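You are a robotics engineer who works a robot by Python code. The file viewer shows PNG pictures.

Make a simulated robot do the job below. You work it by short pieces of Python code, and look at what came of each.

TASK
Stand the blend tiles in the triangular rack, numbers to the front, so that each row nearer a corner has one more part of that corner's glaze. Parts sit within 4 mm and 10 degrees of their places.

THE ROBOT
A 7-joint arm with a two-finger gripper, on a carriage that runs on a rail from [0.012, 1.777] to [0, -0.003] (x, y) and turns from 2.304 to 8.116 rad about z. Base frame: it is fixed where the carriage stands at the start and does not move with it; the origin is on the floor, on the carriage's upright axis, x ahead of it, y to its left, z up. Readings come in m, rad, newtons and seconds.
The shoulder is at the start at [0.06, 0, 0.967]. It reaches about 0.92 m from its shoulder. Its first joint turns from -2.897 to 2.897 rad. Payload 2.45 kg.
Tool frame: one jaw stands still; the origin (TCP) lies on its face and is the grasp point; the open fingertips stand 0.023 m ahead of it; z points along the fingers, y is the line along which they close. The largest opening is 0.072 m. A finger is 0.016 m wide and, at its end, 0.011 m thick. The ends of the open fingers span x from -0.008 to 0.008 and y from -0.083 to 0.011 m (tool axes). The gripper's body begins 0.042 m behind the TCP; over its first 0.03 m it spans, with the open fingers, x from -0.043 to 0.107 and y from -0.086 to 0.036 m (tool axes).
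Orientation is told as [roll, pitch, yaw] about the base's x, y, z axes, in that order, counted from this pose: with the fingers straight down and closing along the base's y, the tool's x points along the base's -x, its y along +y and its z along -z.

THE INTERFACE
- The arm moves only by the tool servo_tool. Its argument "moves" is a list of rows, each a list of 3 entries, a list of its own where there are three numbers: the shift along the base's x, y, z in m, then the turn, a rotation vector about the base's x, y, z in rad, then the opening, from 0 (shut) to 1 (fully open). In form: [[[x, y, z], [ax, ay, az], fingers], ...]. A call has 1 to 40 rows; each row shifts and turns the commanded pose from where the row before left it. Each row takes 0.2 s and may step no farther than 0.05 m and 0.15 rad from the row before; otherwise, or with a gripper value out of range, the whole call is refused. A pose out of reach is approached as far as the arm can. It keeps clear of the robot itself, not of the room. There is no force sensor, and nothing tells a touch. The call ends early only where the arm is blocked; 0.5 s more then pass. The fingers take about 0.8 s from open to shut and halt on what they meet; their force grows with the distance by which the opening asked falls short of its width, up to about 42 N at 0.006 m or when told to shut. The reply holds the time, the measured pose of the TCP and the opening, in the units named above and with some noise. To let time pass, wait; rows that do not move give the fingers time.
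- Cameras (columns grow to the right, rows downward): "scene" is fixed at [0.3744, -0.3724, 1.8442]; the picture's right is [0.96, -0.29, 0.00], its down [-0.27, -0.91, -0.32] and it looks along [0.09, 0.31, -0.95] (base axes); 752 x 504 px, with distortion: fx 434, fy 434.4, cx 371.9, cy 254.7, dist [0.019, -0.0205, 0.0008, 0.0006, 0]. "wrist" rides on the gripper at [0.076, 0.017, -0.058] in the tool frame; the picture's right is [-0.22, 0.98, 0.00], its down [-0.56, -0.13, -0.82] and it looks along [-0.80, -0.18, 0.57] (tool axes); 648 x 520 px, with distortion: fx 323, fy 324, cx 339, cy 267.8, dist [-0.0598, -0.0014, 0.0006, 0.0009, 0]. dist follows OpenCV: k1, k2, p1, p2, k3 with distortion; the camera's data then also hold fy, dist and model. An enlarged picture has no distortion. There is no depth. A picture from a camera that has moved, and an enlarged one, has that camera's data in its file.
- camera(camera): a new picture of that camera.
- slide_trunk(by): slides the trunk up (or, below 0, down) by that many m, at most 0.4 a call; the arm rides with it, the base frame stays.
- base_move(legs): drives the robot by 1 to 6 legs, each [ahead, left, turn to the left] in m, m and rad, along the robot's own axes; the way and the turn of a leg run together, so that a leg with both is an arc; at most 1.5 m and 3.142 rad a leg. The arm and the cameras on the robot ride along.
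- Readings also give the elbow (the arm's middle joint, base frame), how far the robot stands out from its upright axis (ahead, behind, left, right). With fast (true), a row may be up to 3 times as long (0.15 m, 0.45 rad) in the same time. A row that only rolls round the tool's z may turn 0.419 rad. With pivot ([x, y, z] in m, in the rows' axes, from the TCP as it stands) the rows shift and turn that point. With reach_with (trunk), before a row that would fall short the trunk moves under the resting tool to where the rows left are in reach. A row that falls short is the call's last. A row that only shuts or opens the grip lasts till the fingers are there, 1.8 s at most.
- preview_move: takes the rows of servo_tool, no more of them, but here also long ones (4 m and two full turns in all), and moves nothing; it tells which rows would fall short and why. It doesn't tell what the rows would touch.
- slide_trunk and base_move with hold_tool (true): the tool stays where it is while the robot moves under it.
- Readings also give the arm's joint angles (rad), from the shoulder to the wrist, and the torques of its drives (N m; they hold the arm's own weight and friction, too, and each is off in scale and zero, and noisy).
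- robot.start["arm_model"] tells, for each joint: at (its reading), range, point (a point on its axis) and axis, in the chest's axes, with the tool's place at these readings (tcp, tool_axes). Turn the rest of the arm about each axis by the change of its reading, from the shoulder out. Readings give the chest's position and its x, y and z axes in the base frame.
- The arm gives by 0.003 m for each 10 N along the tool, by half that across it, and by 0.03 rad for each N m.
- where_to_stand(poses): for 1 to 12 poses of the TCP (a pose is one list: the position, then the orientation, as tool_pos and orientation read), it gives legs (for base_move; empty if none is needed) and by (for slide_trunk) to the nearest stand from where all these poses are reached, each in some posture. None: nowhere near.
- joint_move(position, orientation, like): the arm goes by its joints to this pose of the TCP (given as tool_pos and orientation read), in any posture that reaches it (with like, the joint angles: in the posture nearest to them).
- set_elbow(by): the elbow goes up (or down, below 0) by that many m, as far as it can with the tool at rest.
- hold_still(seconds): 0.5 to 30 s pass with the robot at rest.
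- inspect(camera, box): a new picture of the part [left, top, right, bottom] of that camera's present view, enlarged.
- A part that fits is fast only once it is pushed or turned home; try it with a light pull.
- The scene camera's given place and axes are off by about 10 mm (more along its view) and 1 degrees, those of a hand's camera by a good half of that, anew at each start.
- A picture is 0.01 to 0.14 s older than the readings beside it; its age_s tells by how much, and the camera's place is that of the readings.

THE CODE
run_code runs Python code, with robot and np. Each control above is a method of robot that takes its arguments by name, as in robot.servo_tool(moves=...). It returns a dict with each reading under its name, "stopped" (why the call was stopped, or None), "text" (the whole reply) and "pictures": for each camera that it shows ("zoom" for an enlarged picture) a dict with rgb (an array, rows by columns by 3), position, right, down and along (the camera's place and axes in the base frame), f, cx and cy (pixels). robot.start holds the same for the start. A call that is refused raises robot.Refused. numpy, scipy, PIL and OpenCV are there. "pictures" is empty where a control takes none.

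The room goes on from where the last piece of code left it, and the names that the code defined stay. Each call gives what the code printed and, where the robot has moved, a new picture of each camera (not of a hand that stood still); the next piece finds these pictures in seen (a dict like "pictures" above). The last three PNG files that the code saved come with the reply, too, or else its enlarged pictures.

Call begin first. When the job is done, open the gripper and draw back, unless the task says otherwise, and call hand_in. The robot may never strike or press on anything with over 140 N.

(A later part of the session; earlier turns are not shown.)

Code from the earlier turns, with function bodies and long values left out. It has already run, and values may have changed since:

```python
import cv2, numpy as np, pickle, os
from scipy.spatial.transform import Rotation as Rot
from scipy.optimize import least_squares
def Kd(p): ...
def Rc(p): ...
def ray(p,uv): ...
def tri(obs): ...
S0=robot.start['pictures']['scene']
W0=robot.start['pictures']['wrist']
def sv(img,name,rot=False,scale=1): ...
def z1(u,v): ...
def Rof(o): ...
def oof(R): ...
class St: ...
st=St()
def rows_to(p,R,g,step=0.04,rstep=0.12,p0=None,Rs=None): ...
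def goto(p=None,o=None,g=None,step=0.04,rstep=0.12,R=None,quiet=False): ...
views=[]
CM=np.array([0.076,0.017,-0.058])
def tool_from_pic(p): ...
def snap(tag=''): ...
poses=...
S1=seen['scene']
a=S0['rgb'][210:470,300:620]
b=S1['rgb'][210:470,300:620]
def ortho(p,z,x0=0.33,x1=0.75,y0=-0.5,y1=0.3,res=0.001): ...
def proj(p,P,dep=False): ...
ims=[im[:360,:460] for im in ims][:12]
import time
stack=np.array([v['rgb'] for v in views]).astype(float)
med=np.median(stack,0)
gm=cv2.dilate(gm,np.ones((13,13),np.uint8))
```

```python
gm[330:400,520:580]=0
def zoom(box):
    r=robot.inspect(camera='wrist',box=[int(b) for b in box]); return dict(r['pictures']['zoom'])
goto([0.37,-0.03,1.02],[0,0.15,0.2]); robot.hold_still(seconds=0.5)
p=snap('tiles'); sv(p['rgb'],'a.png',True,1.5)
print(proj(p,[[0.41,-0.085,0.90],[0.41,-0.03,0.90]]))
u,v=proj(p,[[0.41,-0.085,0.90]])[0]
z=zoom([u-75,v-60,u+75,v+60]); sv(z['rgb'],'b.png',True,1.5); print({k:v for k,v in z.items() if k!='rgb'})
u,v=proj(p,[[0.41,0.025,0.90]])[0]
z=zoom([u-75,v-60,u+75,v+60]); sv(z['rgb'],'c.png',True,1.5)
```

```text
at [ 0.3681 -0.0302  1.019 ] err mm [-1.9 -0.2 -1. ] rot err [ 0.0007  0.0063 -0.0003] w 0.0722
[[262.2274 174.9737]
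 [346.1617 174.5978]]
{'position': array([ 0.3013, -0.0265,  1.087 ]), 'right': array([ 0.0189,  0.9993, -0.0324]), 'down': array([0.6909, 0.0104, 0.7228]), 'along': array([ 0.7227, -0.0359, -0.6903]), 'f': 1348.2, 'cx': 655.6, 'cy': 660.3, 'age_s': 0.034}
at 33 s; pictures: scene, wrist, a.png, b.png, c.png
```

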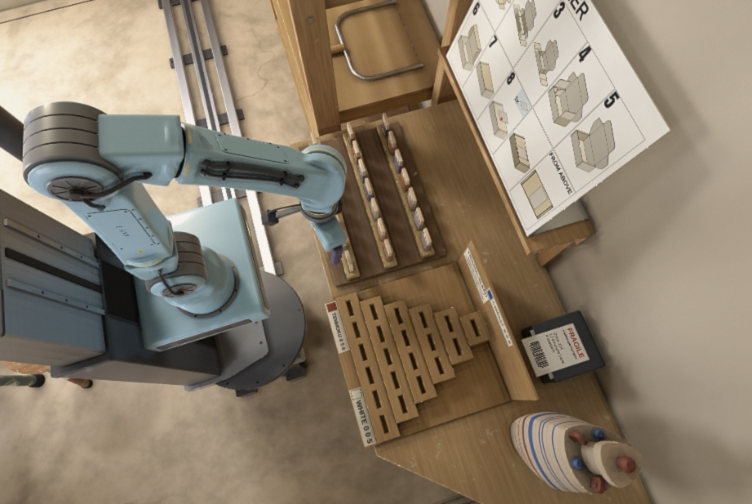

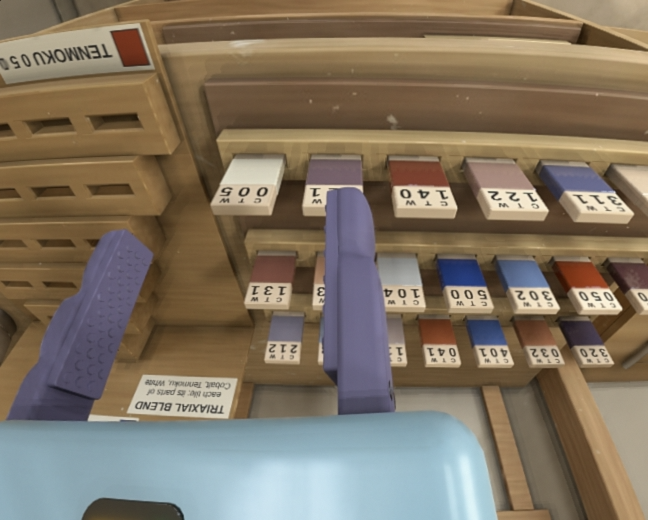

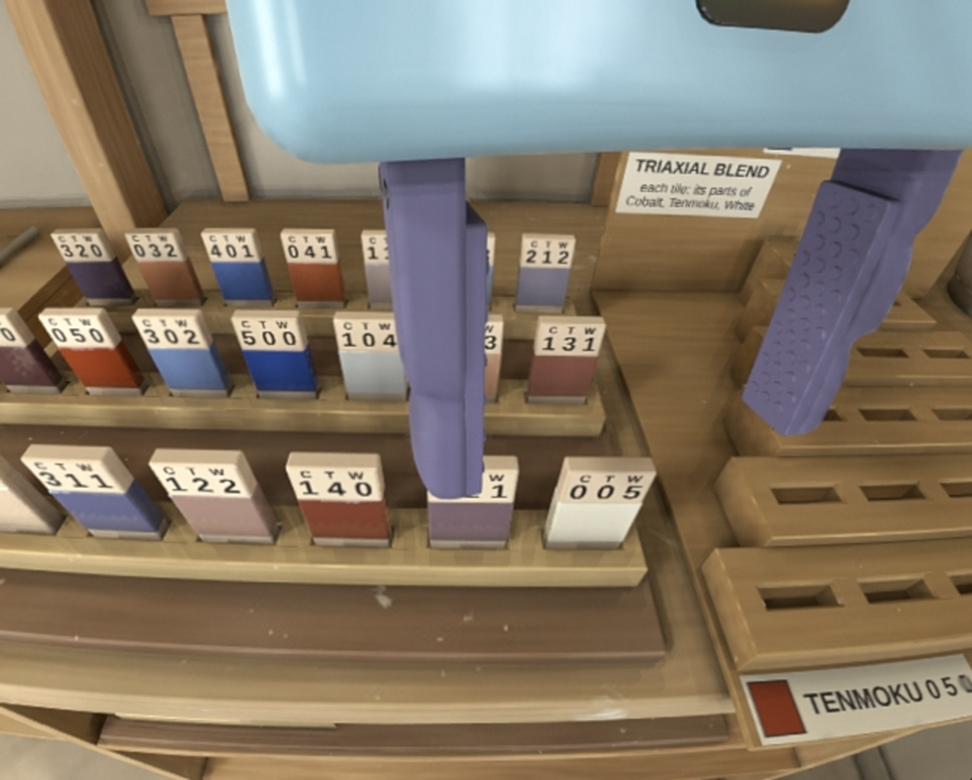

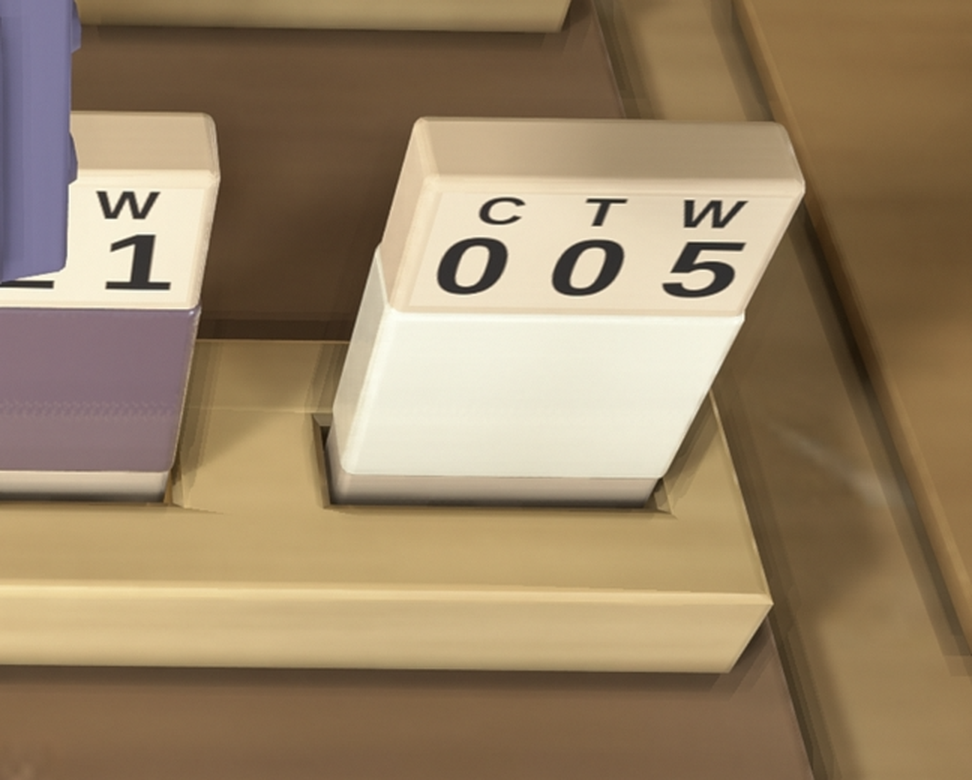

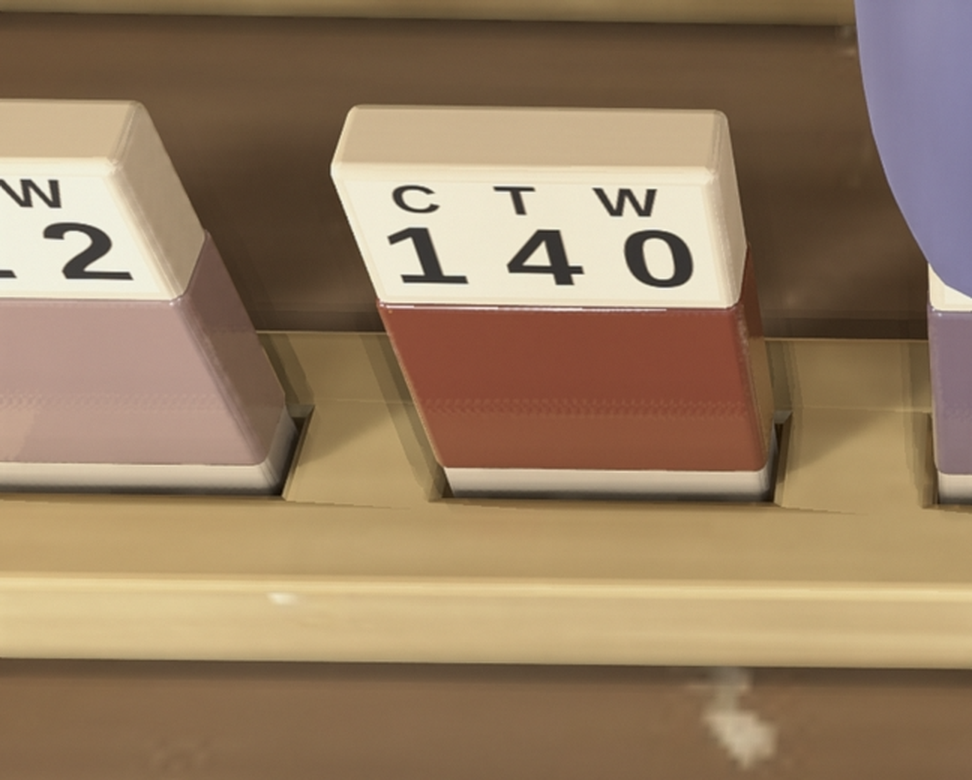

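```python
sift=cv2.SIFT_create(contrastThreshold=0.015)
def feats(p):
    g=cv2.cvtColor(p['rgb'],cv2.COLOR_RGB2GRAY)
    kp,de=sift.detectAndCompute(g,(1-gm).astype(np.uint8)*255)
    uv=np.array([k.pt for k in kp])-0.25
    de=np.sqrt(de/de.sum(1,keepdims=True))
    return uv,de
W0['tag']='start'
V=[W0]+views
grp=[0]+[0]*5+[1]*(len(views)-5)
F=[feats(v) for v in V]
RY=[ray(v,f[0]) for v,f in zip(V,F)]
print([len(f[0]) for f in F])
M=[]
for i in range(len(V)):
    for j in range(i+1,len(V)):
        b=V[j]['position']-V[i]['position']
        if np.linalg.norm(b)>0.3: continue
        D=F[i][1]@F[j][1].T
        n=np.cross(b/np.linalg.norm(b),RY[i]); n/=np.linalg.norm(n,axis=1)[:,None]
        E=np.abs(n@RY[j].T)
        D2=np.where(E<0.04,D,-1)
        o=np.argsort(-D2,1)[:,:2]
        back=np.argmax(D2,0)
        for a in range(len(o)):
            d1=np.sqrt(max(0,2-2*D2[a,o[a,0]])); d2=np.sqrt(max(0,2-2*D2[a,o[a,1]]))
            if back[o[a,0]]==a and d1<0.7*d2 and d1<0.35:
                X,e=tri([(V[i],F[i][0][a]),(V[j],F[j][0][o[a,0]])])
                if (X-V[i]['position'])@RY[i][a]<0.08: continue
                inrack=(0.3<X[0]<0.72 and -0.5<X[1]<-0.115 and X[2]>0.8)
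                if inrack and grp[i]!=grp[j]: continue
                M.append((i,j,a,o[a,0],X))
print(len(M))
I=np.array([m[0] for m in M]);J=np.array([m[1] for m in M])
ri=np.array([RY[m[0]][m[2]]@Rc(V[m[0]]) for m in M]); rj=np.array([RY[m[1]][m[3]]@Rc(V[m[1]]) for m in M])
RC=np.array([Rc(v) for v in V]);PC=np.array([v['position'] for v in V])
def epi(x,per=False):
    dR=Rot.from_rotvec(x[:3]).as_matrix()
    R=RC@dR; P=PC+RC@x[3:6]
    if per:
        e=x[6:].reshape(-1,6); R=Rot.from_rotvec(e[:,:3]).as_matrix()@R; P=P+e[:,3:]
    a=np.einsum('nij,nj->ni',R[I],ri); c=np.einsum('nij,nj->ni',R[J],rj)
    b=P[J]-P[I]; b/=np.linalg.norm(b,axis=1)[:,None]
    t=np.einsum('ni,ni->n',np.cross(a,c),b)
    return 323*t/np.sqrt((np.cross(b,a)**2).sum(1)+(np.cross(b,c)**2).sum(1))
print('before',np.median(np.abs(epi(np.zeros(6)))))
s=least_squares(epi,np.zeros(6),loss='cauchy',f_scale=0.5,x_scale=0.01)
print(s.x,np.median(np.abs(s.fun)))
def f2(x): return np.r_[epi(x,True)/0.3,(x[6:].reshape(-1,6)/np.array([.002]*3+[.0007]*3)).ravel()]
s2=least_squares(f2,np.r_[s.x,np.zeros(6*len(V))],loss='soft_l1',f_scale=1,x_scale=0.01)
print(s2.x[:6],np.median(np.abs(epi(s2.x,True)))); print(s2.x[6:].reshape(-1,6)*1e3)
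```

```text
[1845, 1186, 1244, 1366, 1117, 1353, 1417, 1731, 1767, 1376, 1541, 1421, 1553, 1359, 1593]
4790
before 1.397137805296845
[-0.0031  0.006   0.0085  0.0025 -0.0019  0.0051] 0.5166994532351286
[-0.0032  0.0055  0.0024  0.0041 -0.0021  0.0033] 0.3045595455714273
[[ -1.4802  -4.8432  -0.4651  -1.3053   0.7742  -2.6053]
 [  0.9231  -2.0743  -0.9785  -0.6867  -0.3287   0.0298]
 [  4.1898  -0.0426  -1.5291  -0.053    0.1141   0.1432]
 [  2.6581   5.2964  -2.4235   1.8298   0.1944   0.6489]
 [  7.2018   0.0559  -1.8677  -0.4711  -2.5643  -0.6008]
 [  1.6577   3.3358  -2.8647  -0.676    0.3936   0.4461]
 [ -1.9089  -0.5088  -0.4504   0.455   -0.1067   0.4908]
 [ -1.1018   0.8711   2.6366  -0.0388   0.3876   0.4391]
 [ -1.0813  -0.6309   0.6873   0.5693   0.9954  -1.0333]
 [ -3.558   -2.3939   0.5634  -2.9417   0.6769  -0.5854]
 [  0.7857   2.2273   1.0692   0.478   -0.5823   0.222 ]
 [ -2.2247 -10.0264   1.9905  -3.7976   0.3838  -2.8001]
 [ 10.2763  17.6234   3.6373   3.4178  -3.8695   2.3068]
 [  0.0018   5.1018  -1.5222   0.5082  -0.1306   0.6362]
 [  0.4709  -0.4462   1.9009   0.6507  -0.9057  -0.3438]]
at 33 s; pictures: none, as the robot has not moved
```

```python
HE=s2.x[:6].copy()
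def cal(p,he=None):
    he=HE if he is None else he
    q=dict(p); R=Rc(p); U,_,Vt=np.linalg.svd(R); R=U@Vt
    Rn=R@Rot.from_rotvec(he[:3]).as_matrix()
    q['position']=p['position']+R@he[3:6]; q['right'],q['down'],q['along']=Rn.T
    return q
def rect(p,c,ax,ay,w,h,res,img=None,mask=False):
    xs=(np.arange(int(round(w/res)))+.5)*res-w/2; ys=(np.arange(int(round(h/res)))+.5)*res-h/2
    X,Y=np.meshgrid(xs,ys)
    P=np.array(c)+X[...,None]*np.array(ax)+Y[...,None]*np.array(ay)
    uv,zz=proj(p,P.reshape(-1,3),True); uv[zz<0.01]=-10
    m=uv.reshape(X.shape+(2,)).astype(np.float32)
    out=cv2.remap(p['rgb'] if img is None else img,m[...,0],m[...,1],cv2.INTER_CUBIC)
    if mask:
        ok=np.ones(p['rgb'].shape[:2],np.uint8) if 'dist' not in p else (1-gm).astype(np.uint8)
        return out,cv2.remap(ok,m[...,0],m[...,1],cv2.INTER_NEAREST)
    return out
Xs=np.array([tri([(cal(V[m[0]]),F[m[0]][0][m[2]]),(cal(V[m[1]]),F[m[1]][0][m[3]])])[0] for m in M])
im=np.full((800,1400,3),255,np.uint8)
for X in Xs:
    if 0.3<X[0]<0.8 and 0.75<X[2]<1.1:
        if -0.1<X[1]<0.27: cv2.circle(im,(int((X[0]-0.3)*2800),int((1.07-X[2])*2800)),1,(255,0,0),-1)
        if -0.5<X[1]<-0.13: cv2.circle(im,(int((X[0]-0.3)*2800),int((1.07-X[2])*2800)),1,(0,0,255),-1)
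for z_ in np.arange(0.8,1.07,0.02): cv2.putText(im,'%.2f'%z_,(0,int((1.07-z_)*2800)),0,.5,(0,0,0)); cv2.line(im,(40,int((1.07-z_)*2800)),(1400,int((1.07-z_)*2800)),(220,220,220))
for x_ in np.arange(0.32,0.8,0.02): cv2.putText(im,'%.2f'%x_,(int((x_-.3)*2800)-15,790),0,.5,(0,0,0)); cv2.line(im,(int((x_-.3)*2800),0),(int((x_-.3)*2800),770),(220,220,220))
sv(im,'a.png')
ims=[rect(cal(V[k]),[0.41,0.07,0.90],[0,-1,0],[0,0,-1],0.44,0.08,0.0004) for k in [0,7,10,11,14]]
sv(np.vstack(ims),'b.png')
```

```text
at 33 s; pictures: a.png, b.png
```

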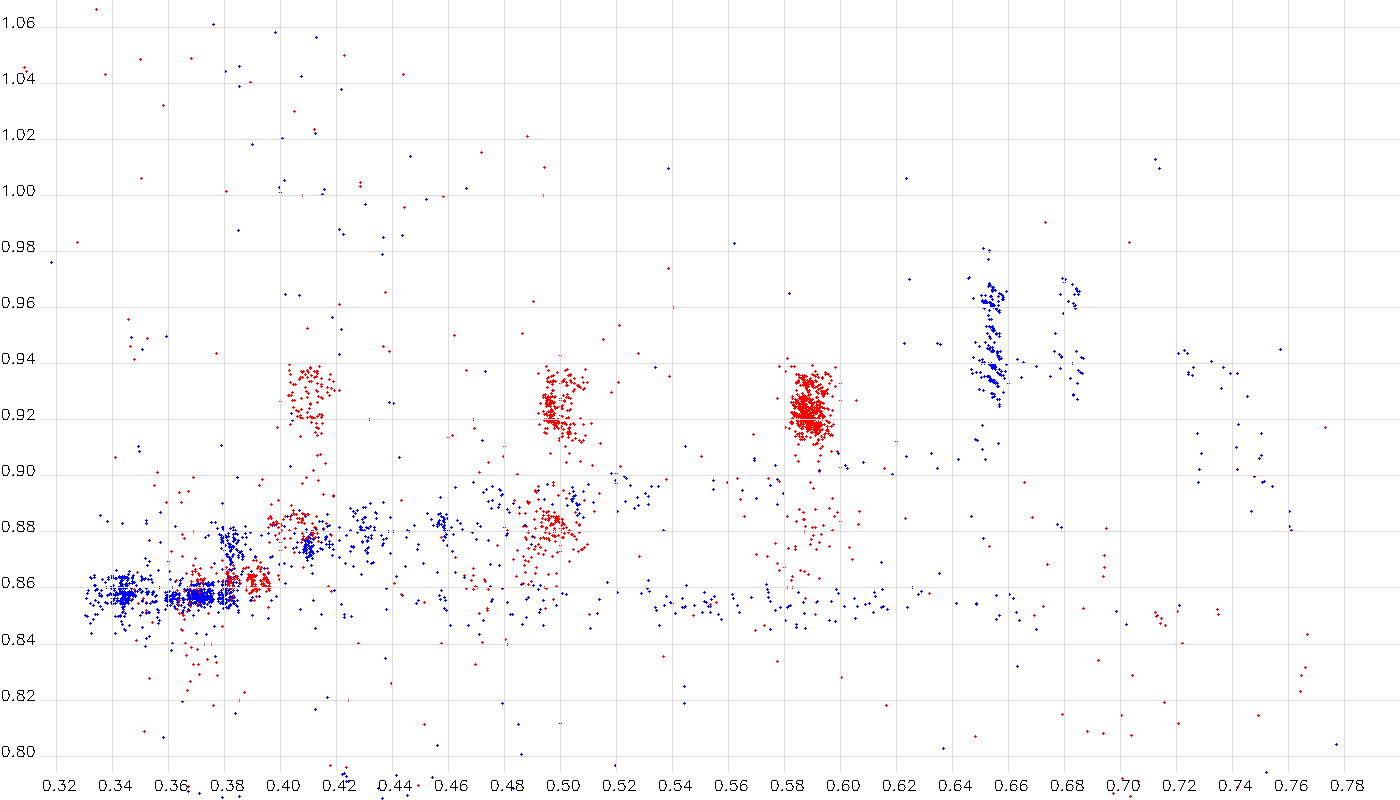

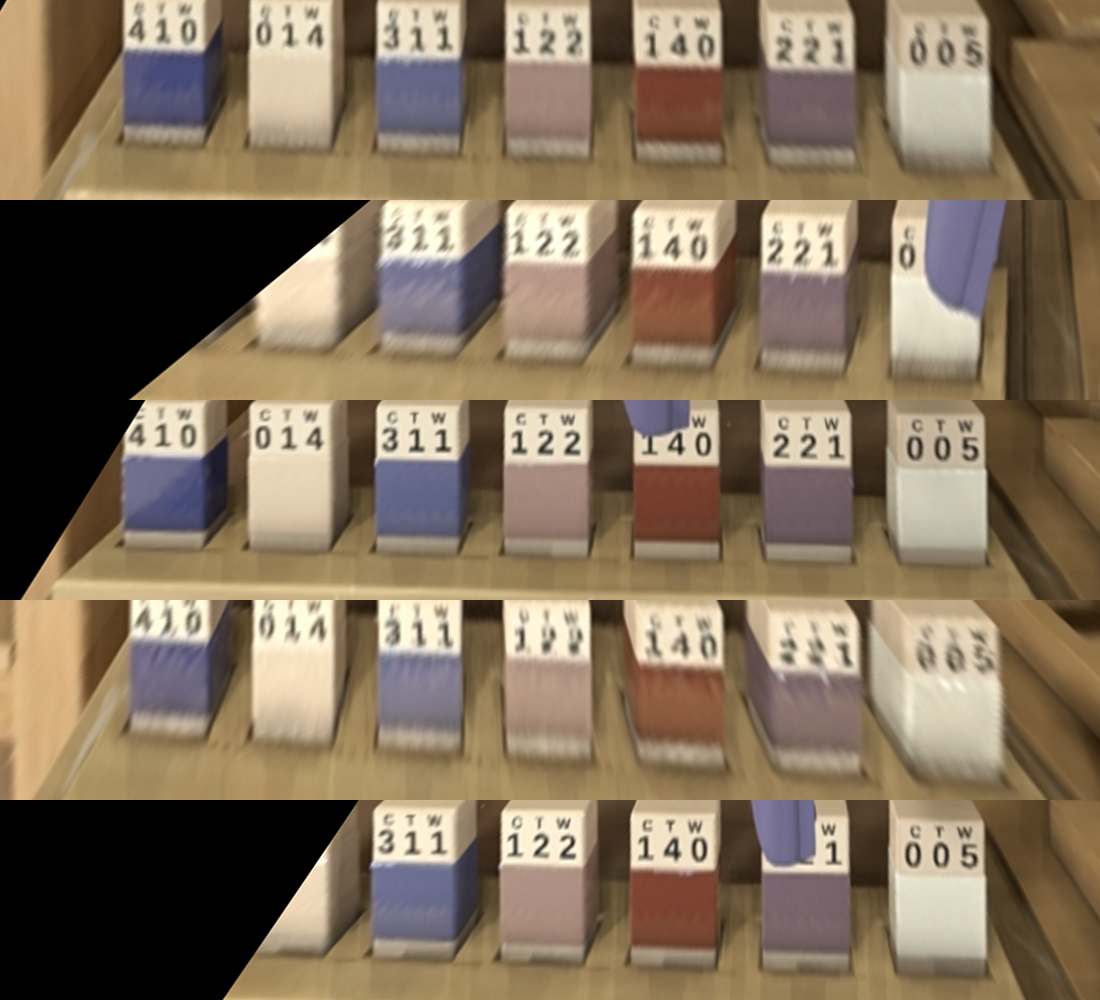

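```python
TRAY=[['410','014','311','122','140','221','005'],['230','050','302','500','104','023','131'],['320','032','401','041','113','203','212']]
assert len({t for r_ in TRAY for t in r_})==21 and all(sum(map(int,t))==5 for r_ in TRAY for t in r_)
th=0.025
ex=np.array([np.cos(th),np.sin(th),0]); ey=np.array([-np.sin(th),np.cos(th),0]); ez=np.array([0,0,1.])
patches=[]
for i in range(3):
    for j in range(7):
        c=np.array([0.4095,0.0705,0.9255])+ex*0.09*i+ey*0.051*(3-j)
        patches.append(dict(name=TRAY[i][j],c=c,ax=-ey,ay=-ez,w=0.030,h=0.018,g=None))
for g,dx,dy in[(0,0,0),(1,-0.028,-0.003)]:
    for k,y in enumerate([-0.172,-0.205,-0.24,-0.36,-0.40,-0.435]):
        patches.append(dict(name='L%d_%d'%(g,k),c=np.array([0.372+dx,y+dy,0.857]),ax=np.array([0,-1.,0]),ay=np.array([-1.,0,0]),w=0.036,h=0.026,g=g))
    for k,y in enumerate([-0.185,-0.235]):
        patches.append(dict(name='B%d_%d'%(g,k),c=np.array([0.682+dx,y+dy,0.948]),ax=np.array([0,-1.,0]),ay=-ez,w=0.05,h=0.045,g=g))
def gray(im): return cv2.cvtColor(im,cv2.COLOR_RGB2GRAY).astype(np.float32)
def quality(p,pt):
    q=proj(p,[pt['c'],pt['c']+pt['ax']*1e-3,pt['c']+pt['ay']*1e-3]); Jm=(q[1:]-q[0]).T
    if (pt['c']-p['position'])@p['along']<0.05 or np.linalg.det(Jm)<=0: return 0
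    return np.linalg.svd(Jm)[1][1]
def subpix(S):
    _,mx,_,(a,b)=cv2.minMaxLoc(S)
    if a<1 or b<1 or a>S.shape[1]-2 or b>S.shape[0]-2: return None,0
    g=np.array([S[b,a+1]-S[b,a-1],S[b+1,a]-S[b-1,a]])/2
    H=np.array([[S[b,a+1]+S[b,a-1]-2*mx,(S[b+1,a+1]+S[b-1,a-1]-S[b+1,a-1]-S[b-1,a+1])/4],[0,S[b+1,a]+S[b-1,a]-2*mx]]); H[1,0]=H[0,1]
    d=-np.linalg.solve(H,g)
    if np.abs(d).max()>1.5: d=d*0
    return np.array([a,b])+d,mx
def observe(CV,grp,patches,srch=0.008,res=0.0003,qmin=0.55,thr=0.8):
    obs=[]
    for k,pt in enumerate(patches):
        cand=[]
        for i,p in enumerate(CV):
            if pt['g'] is not None and pt['g']!=grp[i]: continue
            q=quality(p,pt)
            if q<qmin: continue
            im,mk=rect(p,pt['c'],pt['ax'],pt['ay'],pt['w'],pt['h'],res,mask=True)
            if mk.min()==0: continue
            cand.append((q,i))
        if len(cand)<2: continue
        cand.sort(reverse=True); i0=cand[0][1]
        T=gray(rect(CV[i0],pt['c'],pt['ax'],pt['ay'],pt['w'],pt['h'],res))
        o=[(k,i0,proj(CV[i0],pt['c'])[0],1)]
        n=int(round(srch/res))
        for q,i in cand[1:]:
            Im=gray(rect(CV[i],pt['c'],pt['ax'],pt['ay'],(T.shape[1]+2*n)*res,(T.shape[0]+2*n)*res,res))
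            d,mx=subpix(cv2.matchTemplate(Im,T,cv2.TM_CCOEFF_NORMED))
            if mx<thr: continue
            d=(d-n)*res
            o.append((k,i,proj(CV[i],pt['c']+d[0]*pt['ax']+d[1]*pt['ay'])[0],mx))
        if len(o)>=3: obs+=o
    return obs
def percal(p,he,e):
    q=cal(p,he); R=Rot.from_rotvec(e[:3]).as_matrix()@Rc(q); q['right'],q['down'],q['along']=R.T; q['position']=q['position']+e[3:]; return q
def BA(V,obs,patches,he,sig=None,px=0.2):
    ks=sorted({o[0] for o in obs}); ki={k:n for n,k in enumerate(ks)}
    byv=[( [ki[o[0]] for o in obs if o[1]==i], np.array([o[2] for o in obs if o[1]==i]).reshape(-1,2)) for i in range(len(V))]
    nv=len(V)*6 if sig is not None else 0
    def f(x):
        X=x[6+nv:].reshape(-1,3); out=[]
        for i,(idx,uv) in enumerate(byv):
            if not idx: continue
            q=percal(V[i],x[:6],x[6+6*i:12+6*i]) if nv else cal(V[i],x[:6])
            out.append(((proj(q,X[idx])-uv)/px).ravel())
        if nv: out.append((x[6:6+nv].reshape(-1,6)/np.repeat(sig,3)).ravel())
        return np.concatenate(out)
    s=least_squares(f,np.r_[he,np.zeros(nv),np.array([patches[k]['c'] for k in ks]).ravel()],loss='soft_l1',x_scale=0.001,max_nfev=40)
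    cov=np.linalg.inv(s.jac.T@s.jac)
    print('he',s.x[:6]*1e3,'sd',np.sqrt(np.diag(cov))[:6]*1e3,'med px',np.median(np.abs(s.fun[:2*len(obs)]))*px,'n',len(obs))
    return s.x[:6],(s.x[6:6+nv].reshape(-1,6) if nv else None),{k:s.x[6+nv:].reshape(-1,3)[n] for k,n in ki.items()}
CV=[cal(v) for v in V]
for it in range(2):
    obs=observe(CV,grp,patches,srch=0.010 if it==0 else 0.004)
    BA(V,obs,patches,HE)
    HE,E,Xp=BA(V,obs,patches,HE,sig=[0.002,0.0007])
    for k,X in Xp.items(): patches[k]['c']=X
    CV=[percal(v,HE,e) for v,e in zip(V,E)]
print(np.c_[E*1e3,[sum(o[1]==i for o in obs) for i in range(len(V))]])
for k,X in Xp.items(): print(patches[k]['name'],X,sum(o[0]==k for o in obs))
```

```text
he [ 0.3604  7.3098  6.5494  2.14   -1.0385  5.4254] sd [0.7963 0.5482 0.3556 0.2267 0.2944 0.1892] med px 0.2010628511665118 n 126
he [-4.0416  5.9772  5.9221  2.8311 -2.6879  5.4762] sd [1.8788 1.4068 1.7975 0.7037 0.7827 1.1046] med px 0.0241396170652024 n 126
he [ 0.1548  7.3434  6.5587  2.0636 -1.2273  5.4462] sd [0.7782 0.5477 0.3531 0.2367 0.2782 0.193 ] med px 0.20836506783834352 n 127
he [-4.0444  5.7384  5.9516  2.8927 -2.716   5.4056] sd [1.8916 1.4101 1.7905 0.707  0.7827 1.0907] med px 0.025181674932511555 n 127
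[[ 0.2223  0.4435 -0.4342 -0.1429  0.2742 -0.4274 15.    ]
 [-0.9343 -0.3175  1.1316  0.1106 -0.0899  0.2251  8.    ]
 [ 0.709   0.3339  0.2122 -0.1401  0.3212 -0.0003  6.    ]
 [ 0.5461 -0.1771 -0.7298  0.0755  0.0204  0.2226  6.    ]
 [-0.2371 -0.1106 -0.2413  0.0797 -0.2587 -0.719   8.    ]
 [ 0.3818  1.2809 -0.6709 -0.2657  0.1976 -0.3317  7.    ]
 [ 0.0461  0.0292 -1.7788  0.0563 -0.1822 -0.1252  7.    ]
 [-0.8533 -1.14    1.1616 -0.0684  0.1016  0.4269 12.    ]
 [ 1.3431  0.2224 -0.2573  0.5589  0.2449 -0.4689  4.    ]
 [-0.2749  0.7905 -0.0276 -0.5502 -0.0708  0.671   6.    ]
 [ 0.1039  0.6493 -0.6338 -0.0864 -0.1747  0.0085 14.    ]
 [-0.0026 -0.2672  1.581  -0.4542  0.3257  0.0268  7.    ]
 [-0.067  -0.0252  0.0283  0.0726  0.1117  0.2049  6.    ]
 [-0.322  -1.4044  0.1052  0.1328 -0.3487  0.1845  7.    ]
 [-0.5271  0.1724  0.2223  0.8257 -0.5552 -0.0063 14.    ]]
311 [0.4114 0.1215 0.9222] 3
122 [0.4104 0.0692 0.9245] 3
140 [0.4094 0.0164 0.9289] 3
230 [0.5035 0.2296 0.9201] 4
050 [0.5023 0.1756 0.9214] 5
302 [0.5016 0.1227 0.9232] 4
500 [0.5002 0.0702 0.9251] 4
023 [ 0.4983 -0.0349  0.9284] 5
131 [ 0.4975 -0.0799  0.9296] 4
320 [0.5935 0.2297 0.9149] 5
032 [0.5923 0.1771 0.9226] 7
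401 [0.5913 0.1244 0.9238] 6
041 [0.5903 0.0726 0.9247] 6
113 [0.5893 0.0196 0.9264] 4
203 [ 0.5884 -0.0318  0.9273] 6
212 [ 0.5873 -0.0784  0.9279] 7
L0_0 [ 0.3714 -0.1728  0.8558] 6
L0_1 [ 0.3713 -0.2055  0.8559] 6
L0_2 [ 0.3726 -0.241   0.8559] 6
L0_3 [ 0.3727 -0.3601  0.8561] 5
L0_4 [ 0.3726 -0.3999  0.8561] 5
L0_5 [ 0.3725 -0.4348  0.8562] 4
L1_0 [ 0.3455 -0.1758  0.8558] 7
L1_1 [ 0.3451 -0.2091  0.8557] 5
L1_2 [ 0.345  -0.2441  0.8556] 4
B1_0 [ 0.6541 -0.1888  0.9465] 3
at 33 s; pictures: none, as the robot has not moved
```

```python
def zoom_at(p,P,half=60,asp=1.246):
    u,v=proj(cal(p),P)[0]
    l=int(np.clip(u-half*asp,0,648-2*half*asp)); t=int(np.clip(v-half,0,520-2*half))
    return zoom([l,t,l+int(2*half*asp),t+int(2*half)])
def hires(n=3):
    # mosaic of enlarged pictures -> list of pinhole pictures
    out=[]
    for t,b in[(0,230),(190,420)]:
        for l,r_ in[(0,286),(181,467),(362,648)]:
            out.append(zoom([l,t,r_,b]))
    return out
goto([0.37,-0.2,1.04],[0,0.3,0.2])
t0=time.time()
RV=[]
for P,O in [([0.37,-0.23,0.99],[0,0.5,0.2]),([0.37,-0.37,0.99],[0,0.5,0.2]),([0.45,-0.34,1.02],[0,0.55,0.2]),([0.47,-0.24,1.04],[0,0.5,0.2]),([0.52,-0.25,1.06],[0,0.2,0.2])]:
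    goto(P,O); robot.hold_still(seconds=0.5); p=snap('rack'); RV.append(p)
    if len(RV)==1:
        z=zoom_at(p,[0.383,-0.275,0.876],45); sv(z['rgb'],'a.png',True,1.5); Z1=z
print(time.time()-t0)
sv(np.vstack([np.hstack([v['rgb'][::-1,::-1] for v in RV[:2]]),np.hstack([v['rgb'][::-1,::-1] for v in RV[2:4]])]),'b.png')
```

```text
at [ 0.3687 -0.201   1.0392] err mm [-1.3 -1.  -0.8] rot err [ 0.0043 -0.0022 -0.0032] w 0.0722
at [ 0.3702 -0.2316  0.9902] err mm [ 0.2 -1.6  0.2] rot err [ 0.0009  0.0002 -0.0035] w 0.0722
at [ 0.3708 -0.3709  0.9881] err mm [ 0.8 -0.9 -1.9] rot err [ 0.0022  0.0025 -0.0014] w 0.0722
at [ 0.4499 -0.3408  1.0189] err mm [-0.1 -0.8 -1.1] rot err [-0.     0.    -0.003] w 0.0722
at [ 0.4711 -0.2393  1.0418] err mm [1.1 0.7 1.8] rot err [-0.0038  0.0013 -0.0031] w 0.0722
at [ 0.5205 -0.2515  1.0612] err mm [ 0.5 -1.5  1.2] rot err [ 0.0038  0.0008 -0.0008] w 0.0722
11.965374946594238
at 42 s; pictures: scene, wrist, a.png, b.png
```

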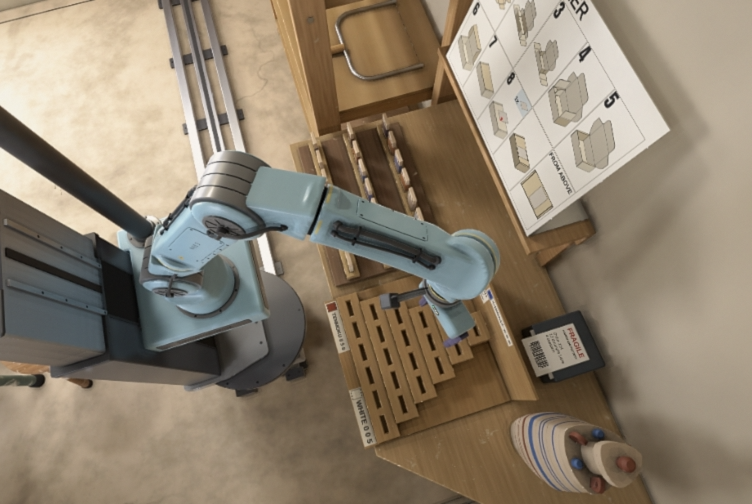

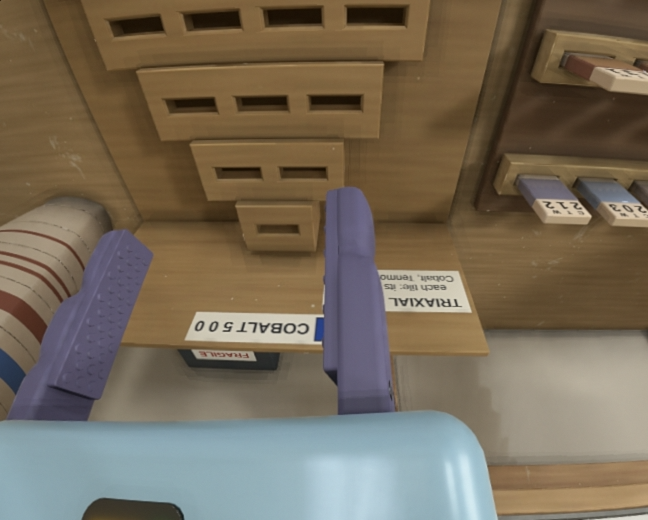

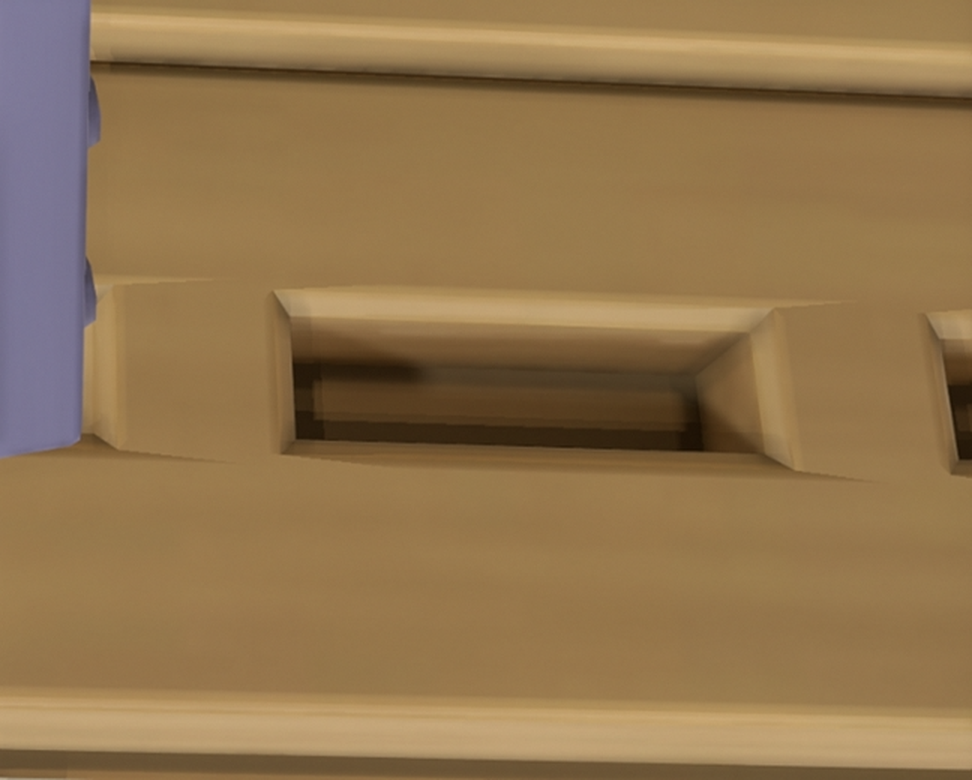

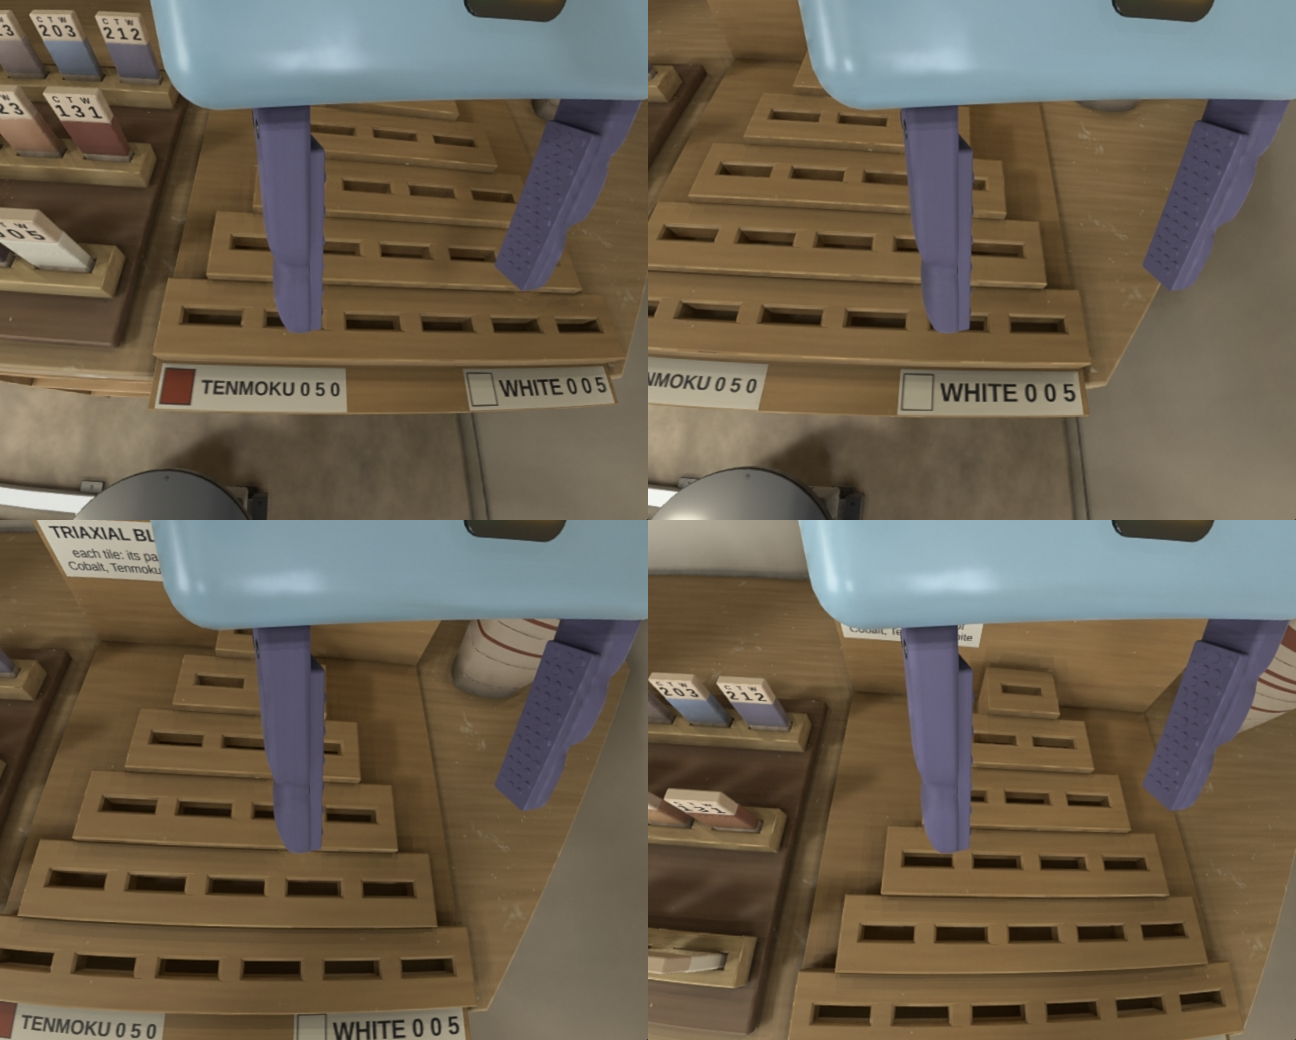

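```python
# rack parameters: x0,y0,z0,yaw, pitch, dx, dz, a(half width), b(half thick), c(chamfer)
RK=np.array([0.383,-0.303,0.878,0.0,0.052,0.047,0.007,0.018,0.005,0.0015])
def slot(rk,i,j):  # row i from the front, j from the left(+y)
    c,s=np.cos(rk[3]),np.sin(rk[3]); ex=np.array([c,s,0]); ey=np.array([-s,c,0])
    return rk[:3]+ex*rk[5]*i+ez*rk[6]*i+ey*rk[4]*((5-i)/2-j),ex,ey
SL=[(i,j) for i in range(6) for j in range(6-i)]
def draw(p,polys,scale=2,cols=None,rot=True):
    im=cv2.resize(p['rgb'],None,fx=scale,fy=scale,interpolation=cv2.INTER_CUBIC)
    for n,P in enumerate(polys):
        uv,zz=proj(p,P,True)
        if (zz<0.02).any(): continue
        cv2.polylines(im,[(((uv+.5)*scale-.5)*16).astype(np.int32)],True,(0,255,0) if cols is None else cols[n],1,cv2.LINE_AA,4)
    return np.ascontiguousarray(im[::-1,::-1]) if rot else im
def slotpoly(rk,i,j,outer=False):
    c,ex,ey=slot(rk,i,j); a,b=rk[7]+outer*rk[9],rk[8]+outer*rk[9]; c=c-ez*rk[9]*(not outer)
    return np.array([c+ex*sx*b+ey*sy*a for sx,sy in[(-1,-1),(-1,1),(1,1),(1,-1)]])
sv(draw(cal(RV[3]),[slotpoly(RK,*s,True) for s in SL]),'a.png')
sv(draw(cal(RV[4]),[slotpoly(RK,*s,True) for s in SL]),'b.png')
sv(draw(cal(views[5]),[slotpoly(RK,*s,True) for s in SL]),'c.png')
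```

```text
at 42 s; pictures: a.png, b.png, c.png
```

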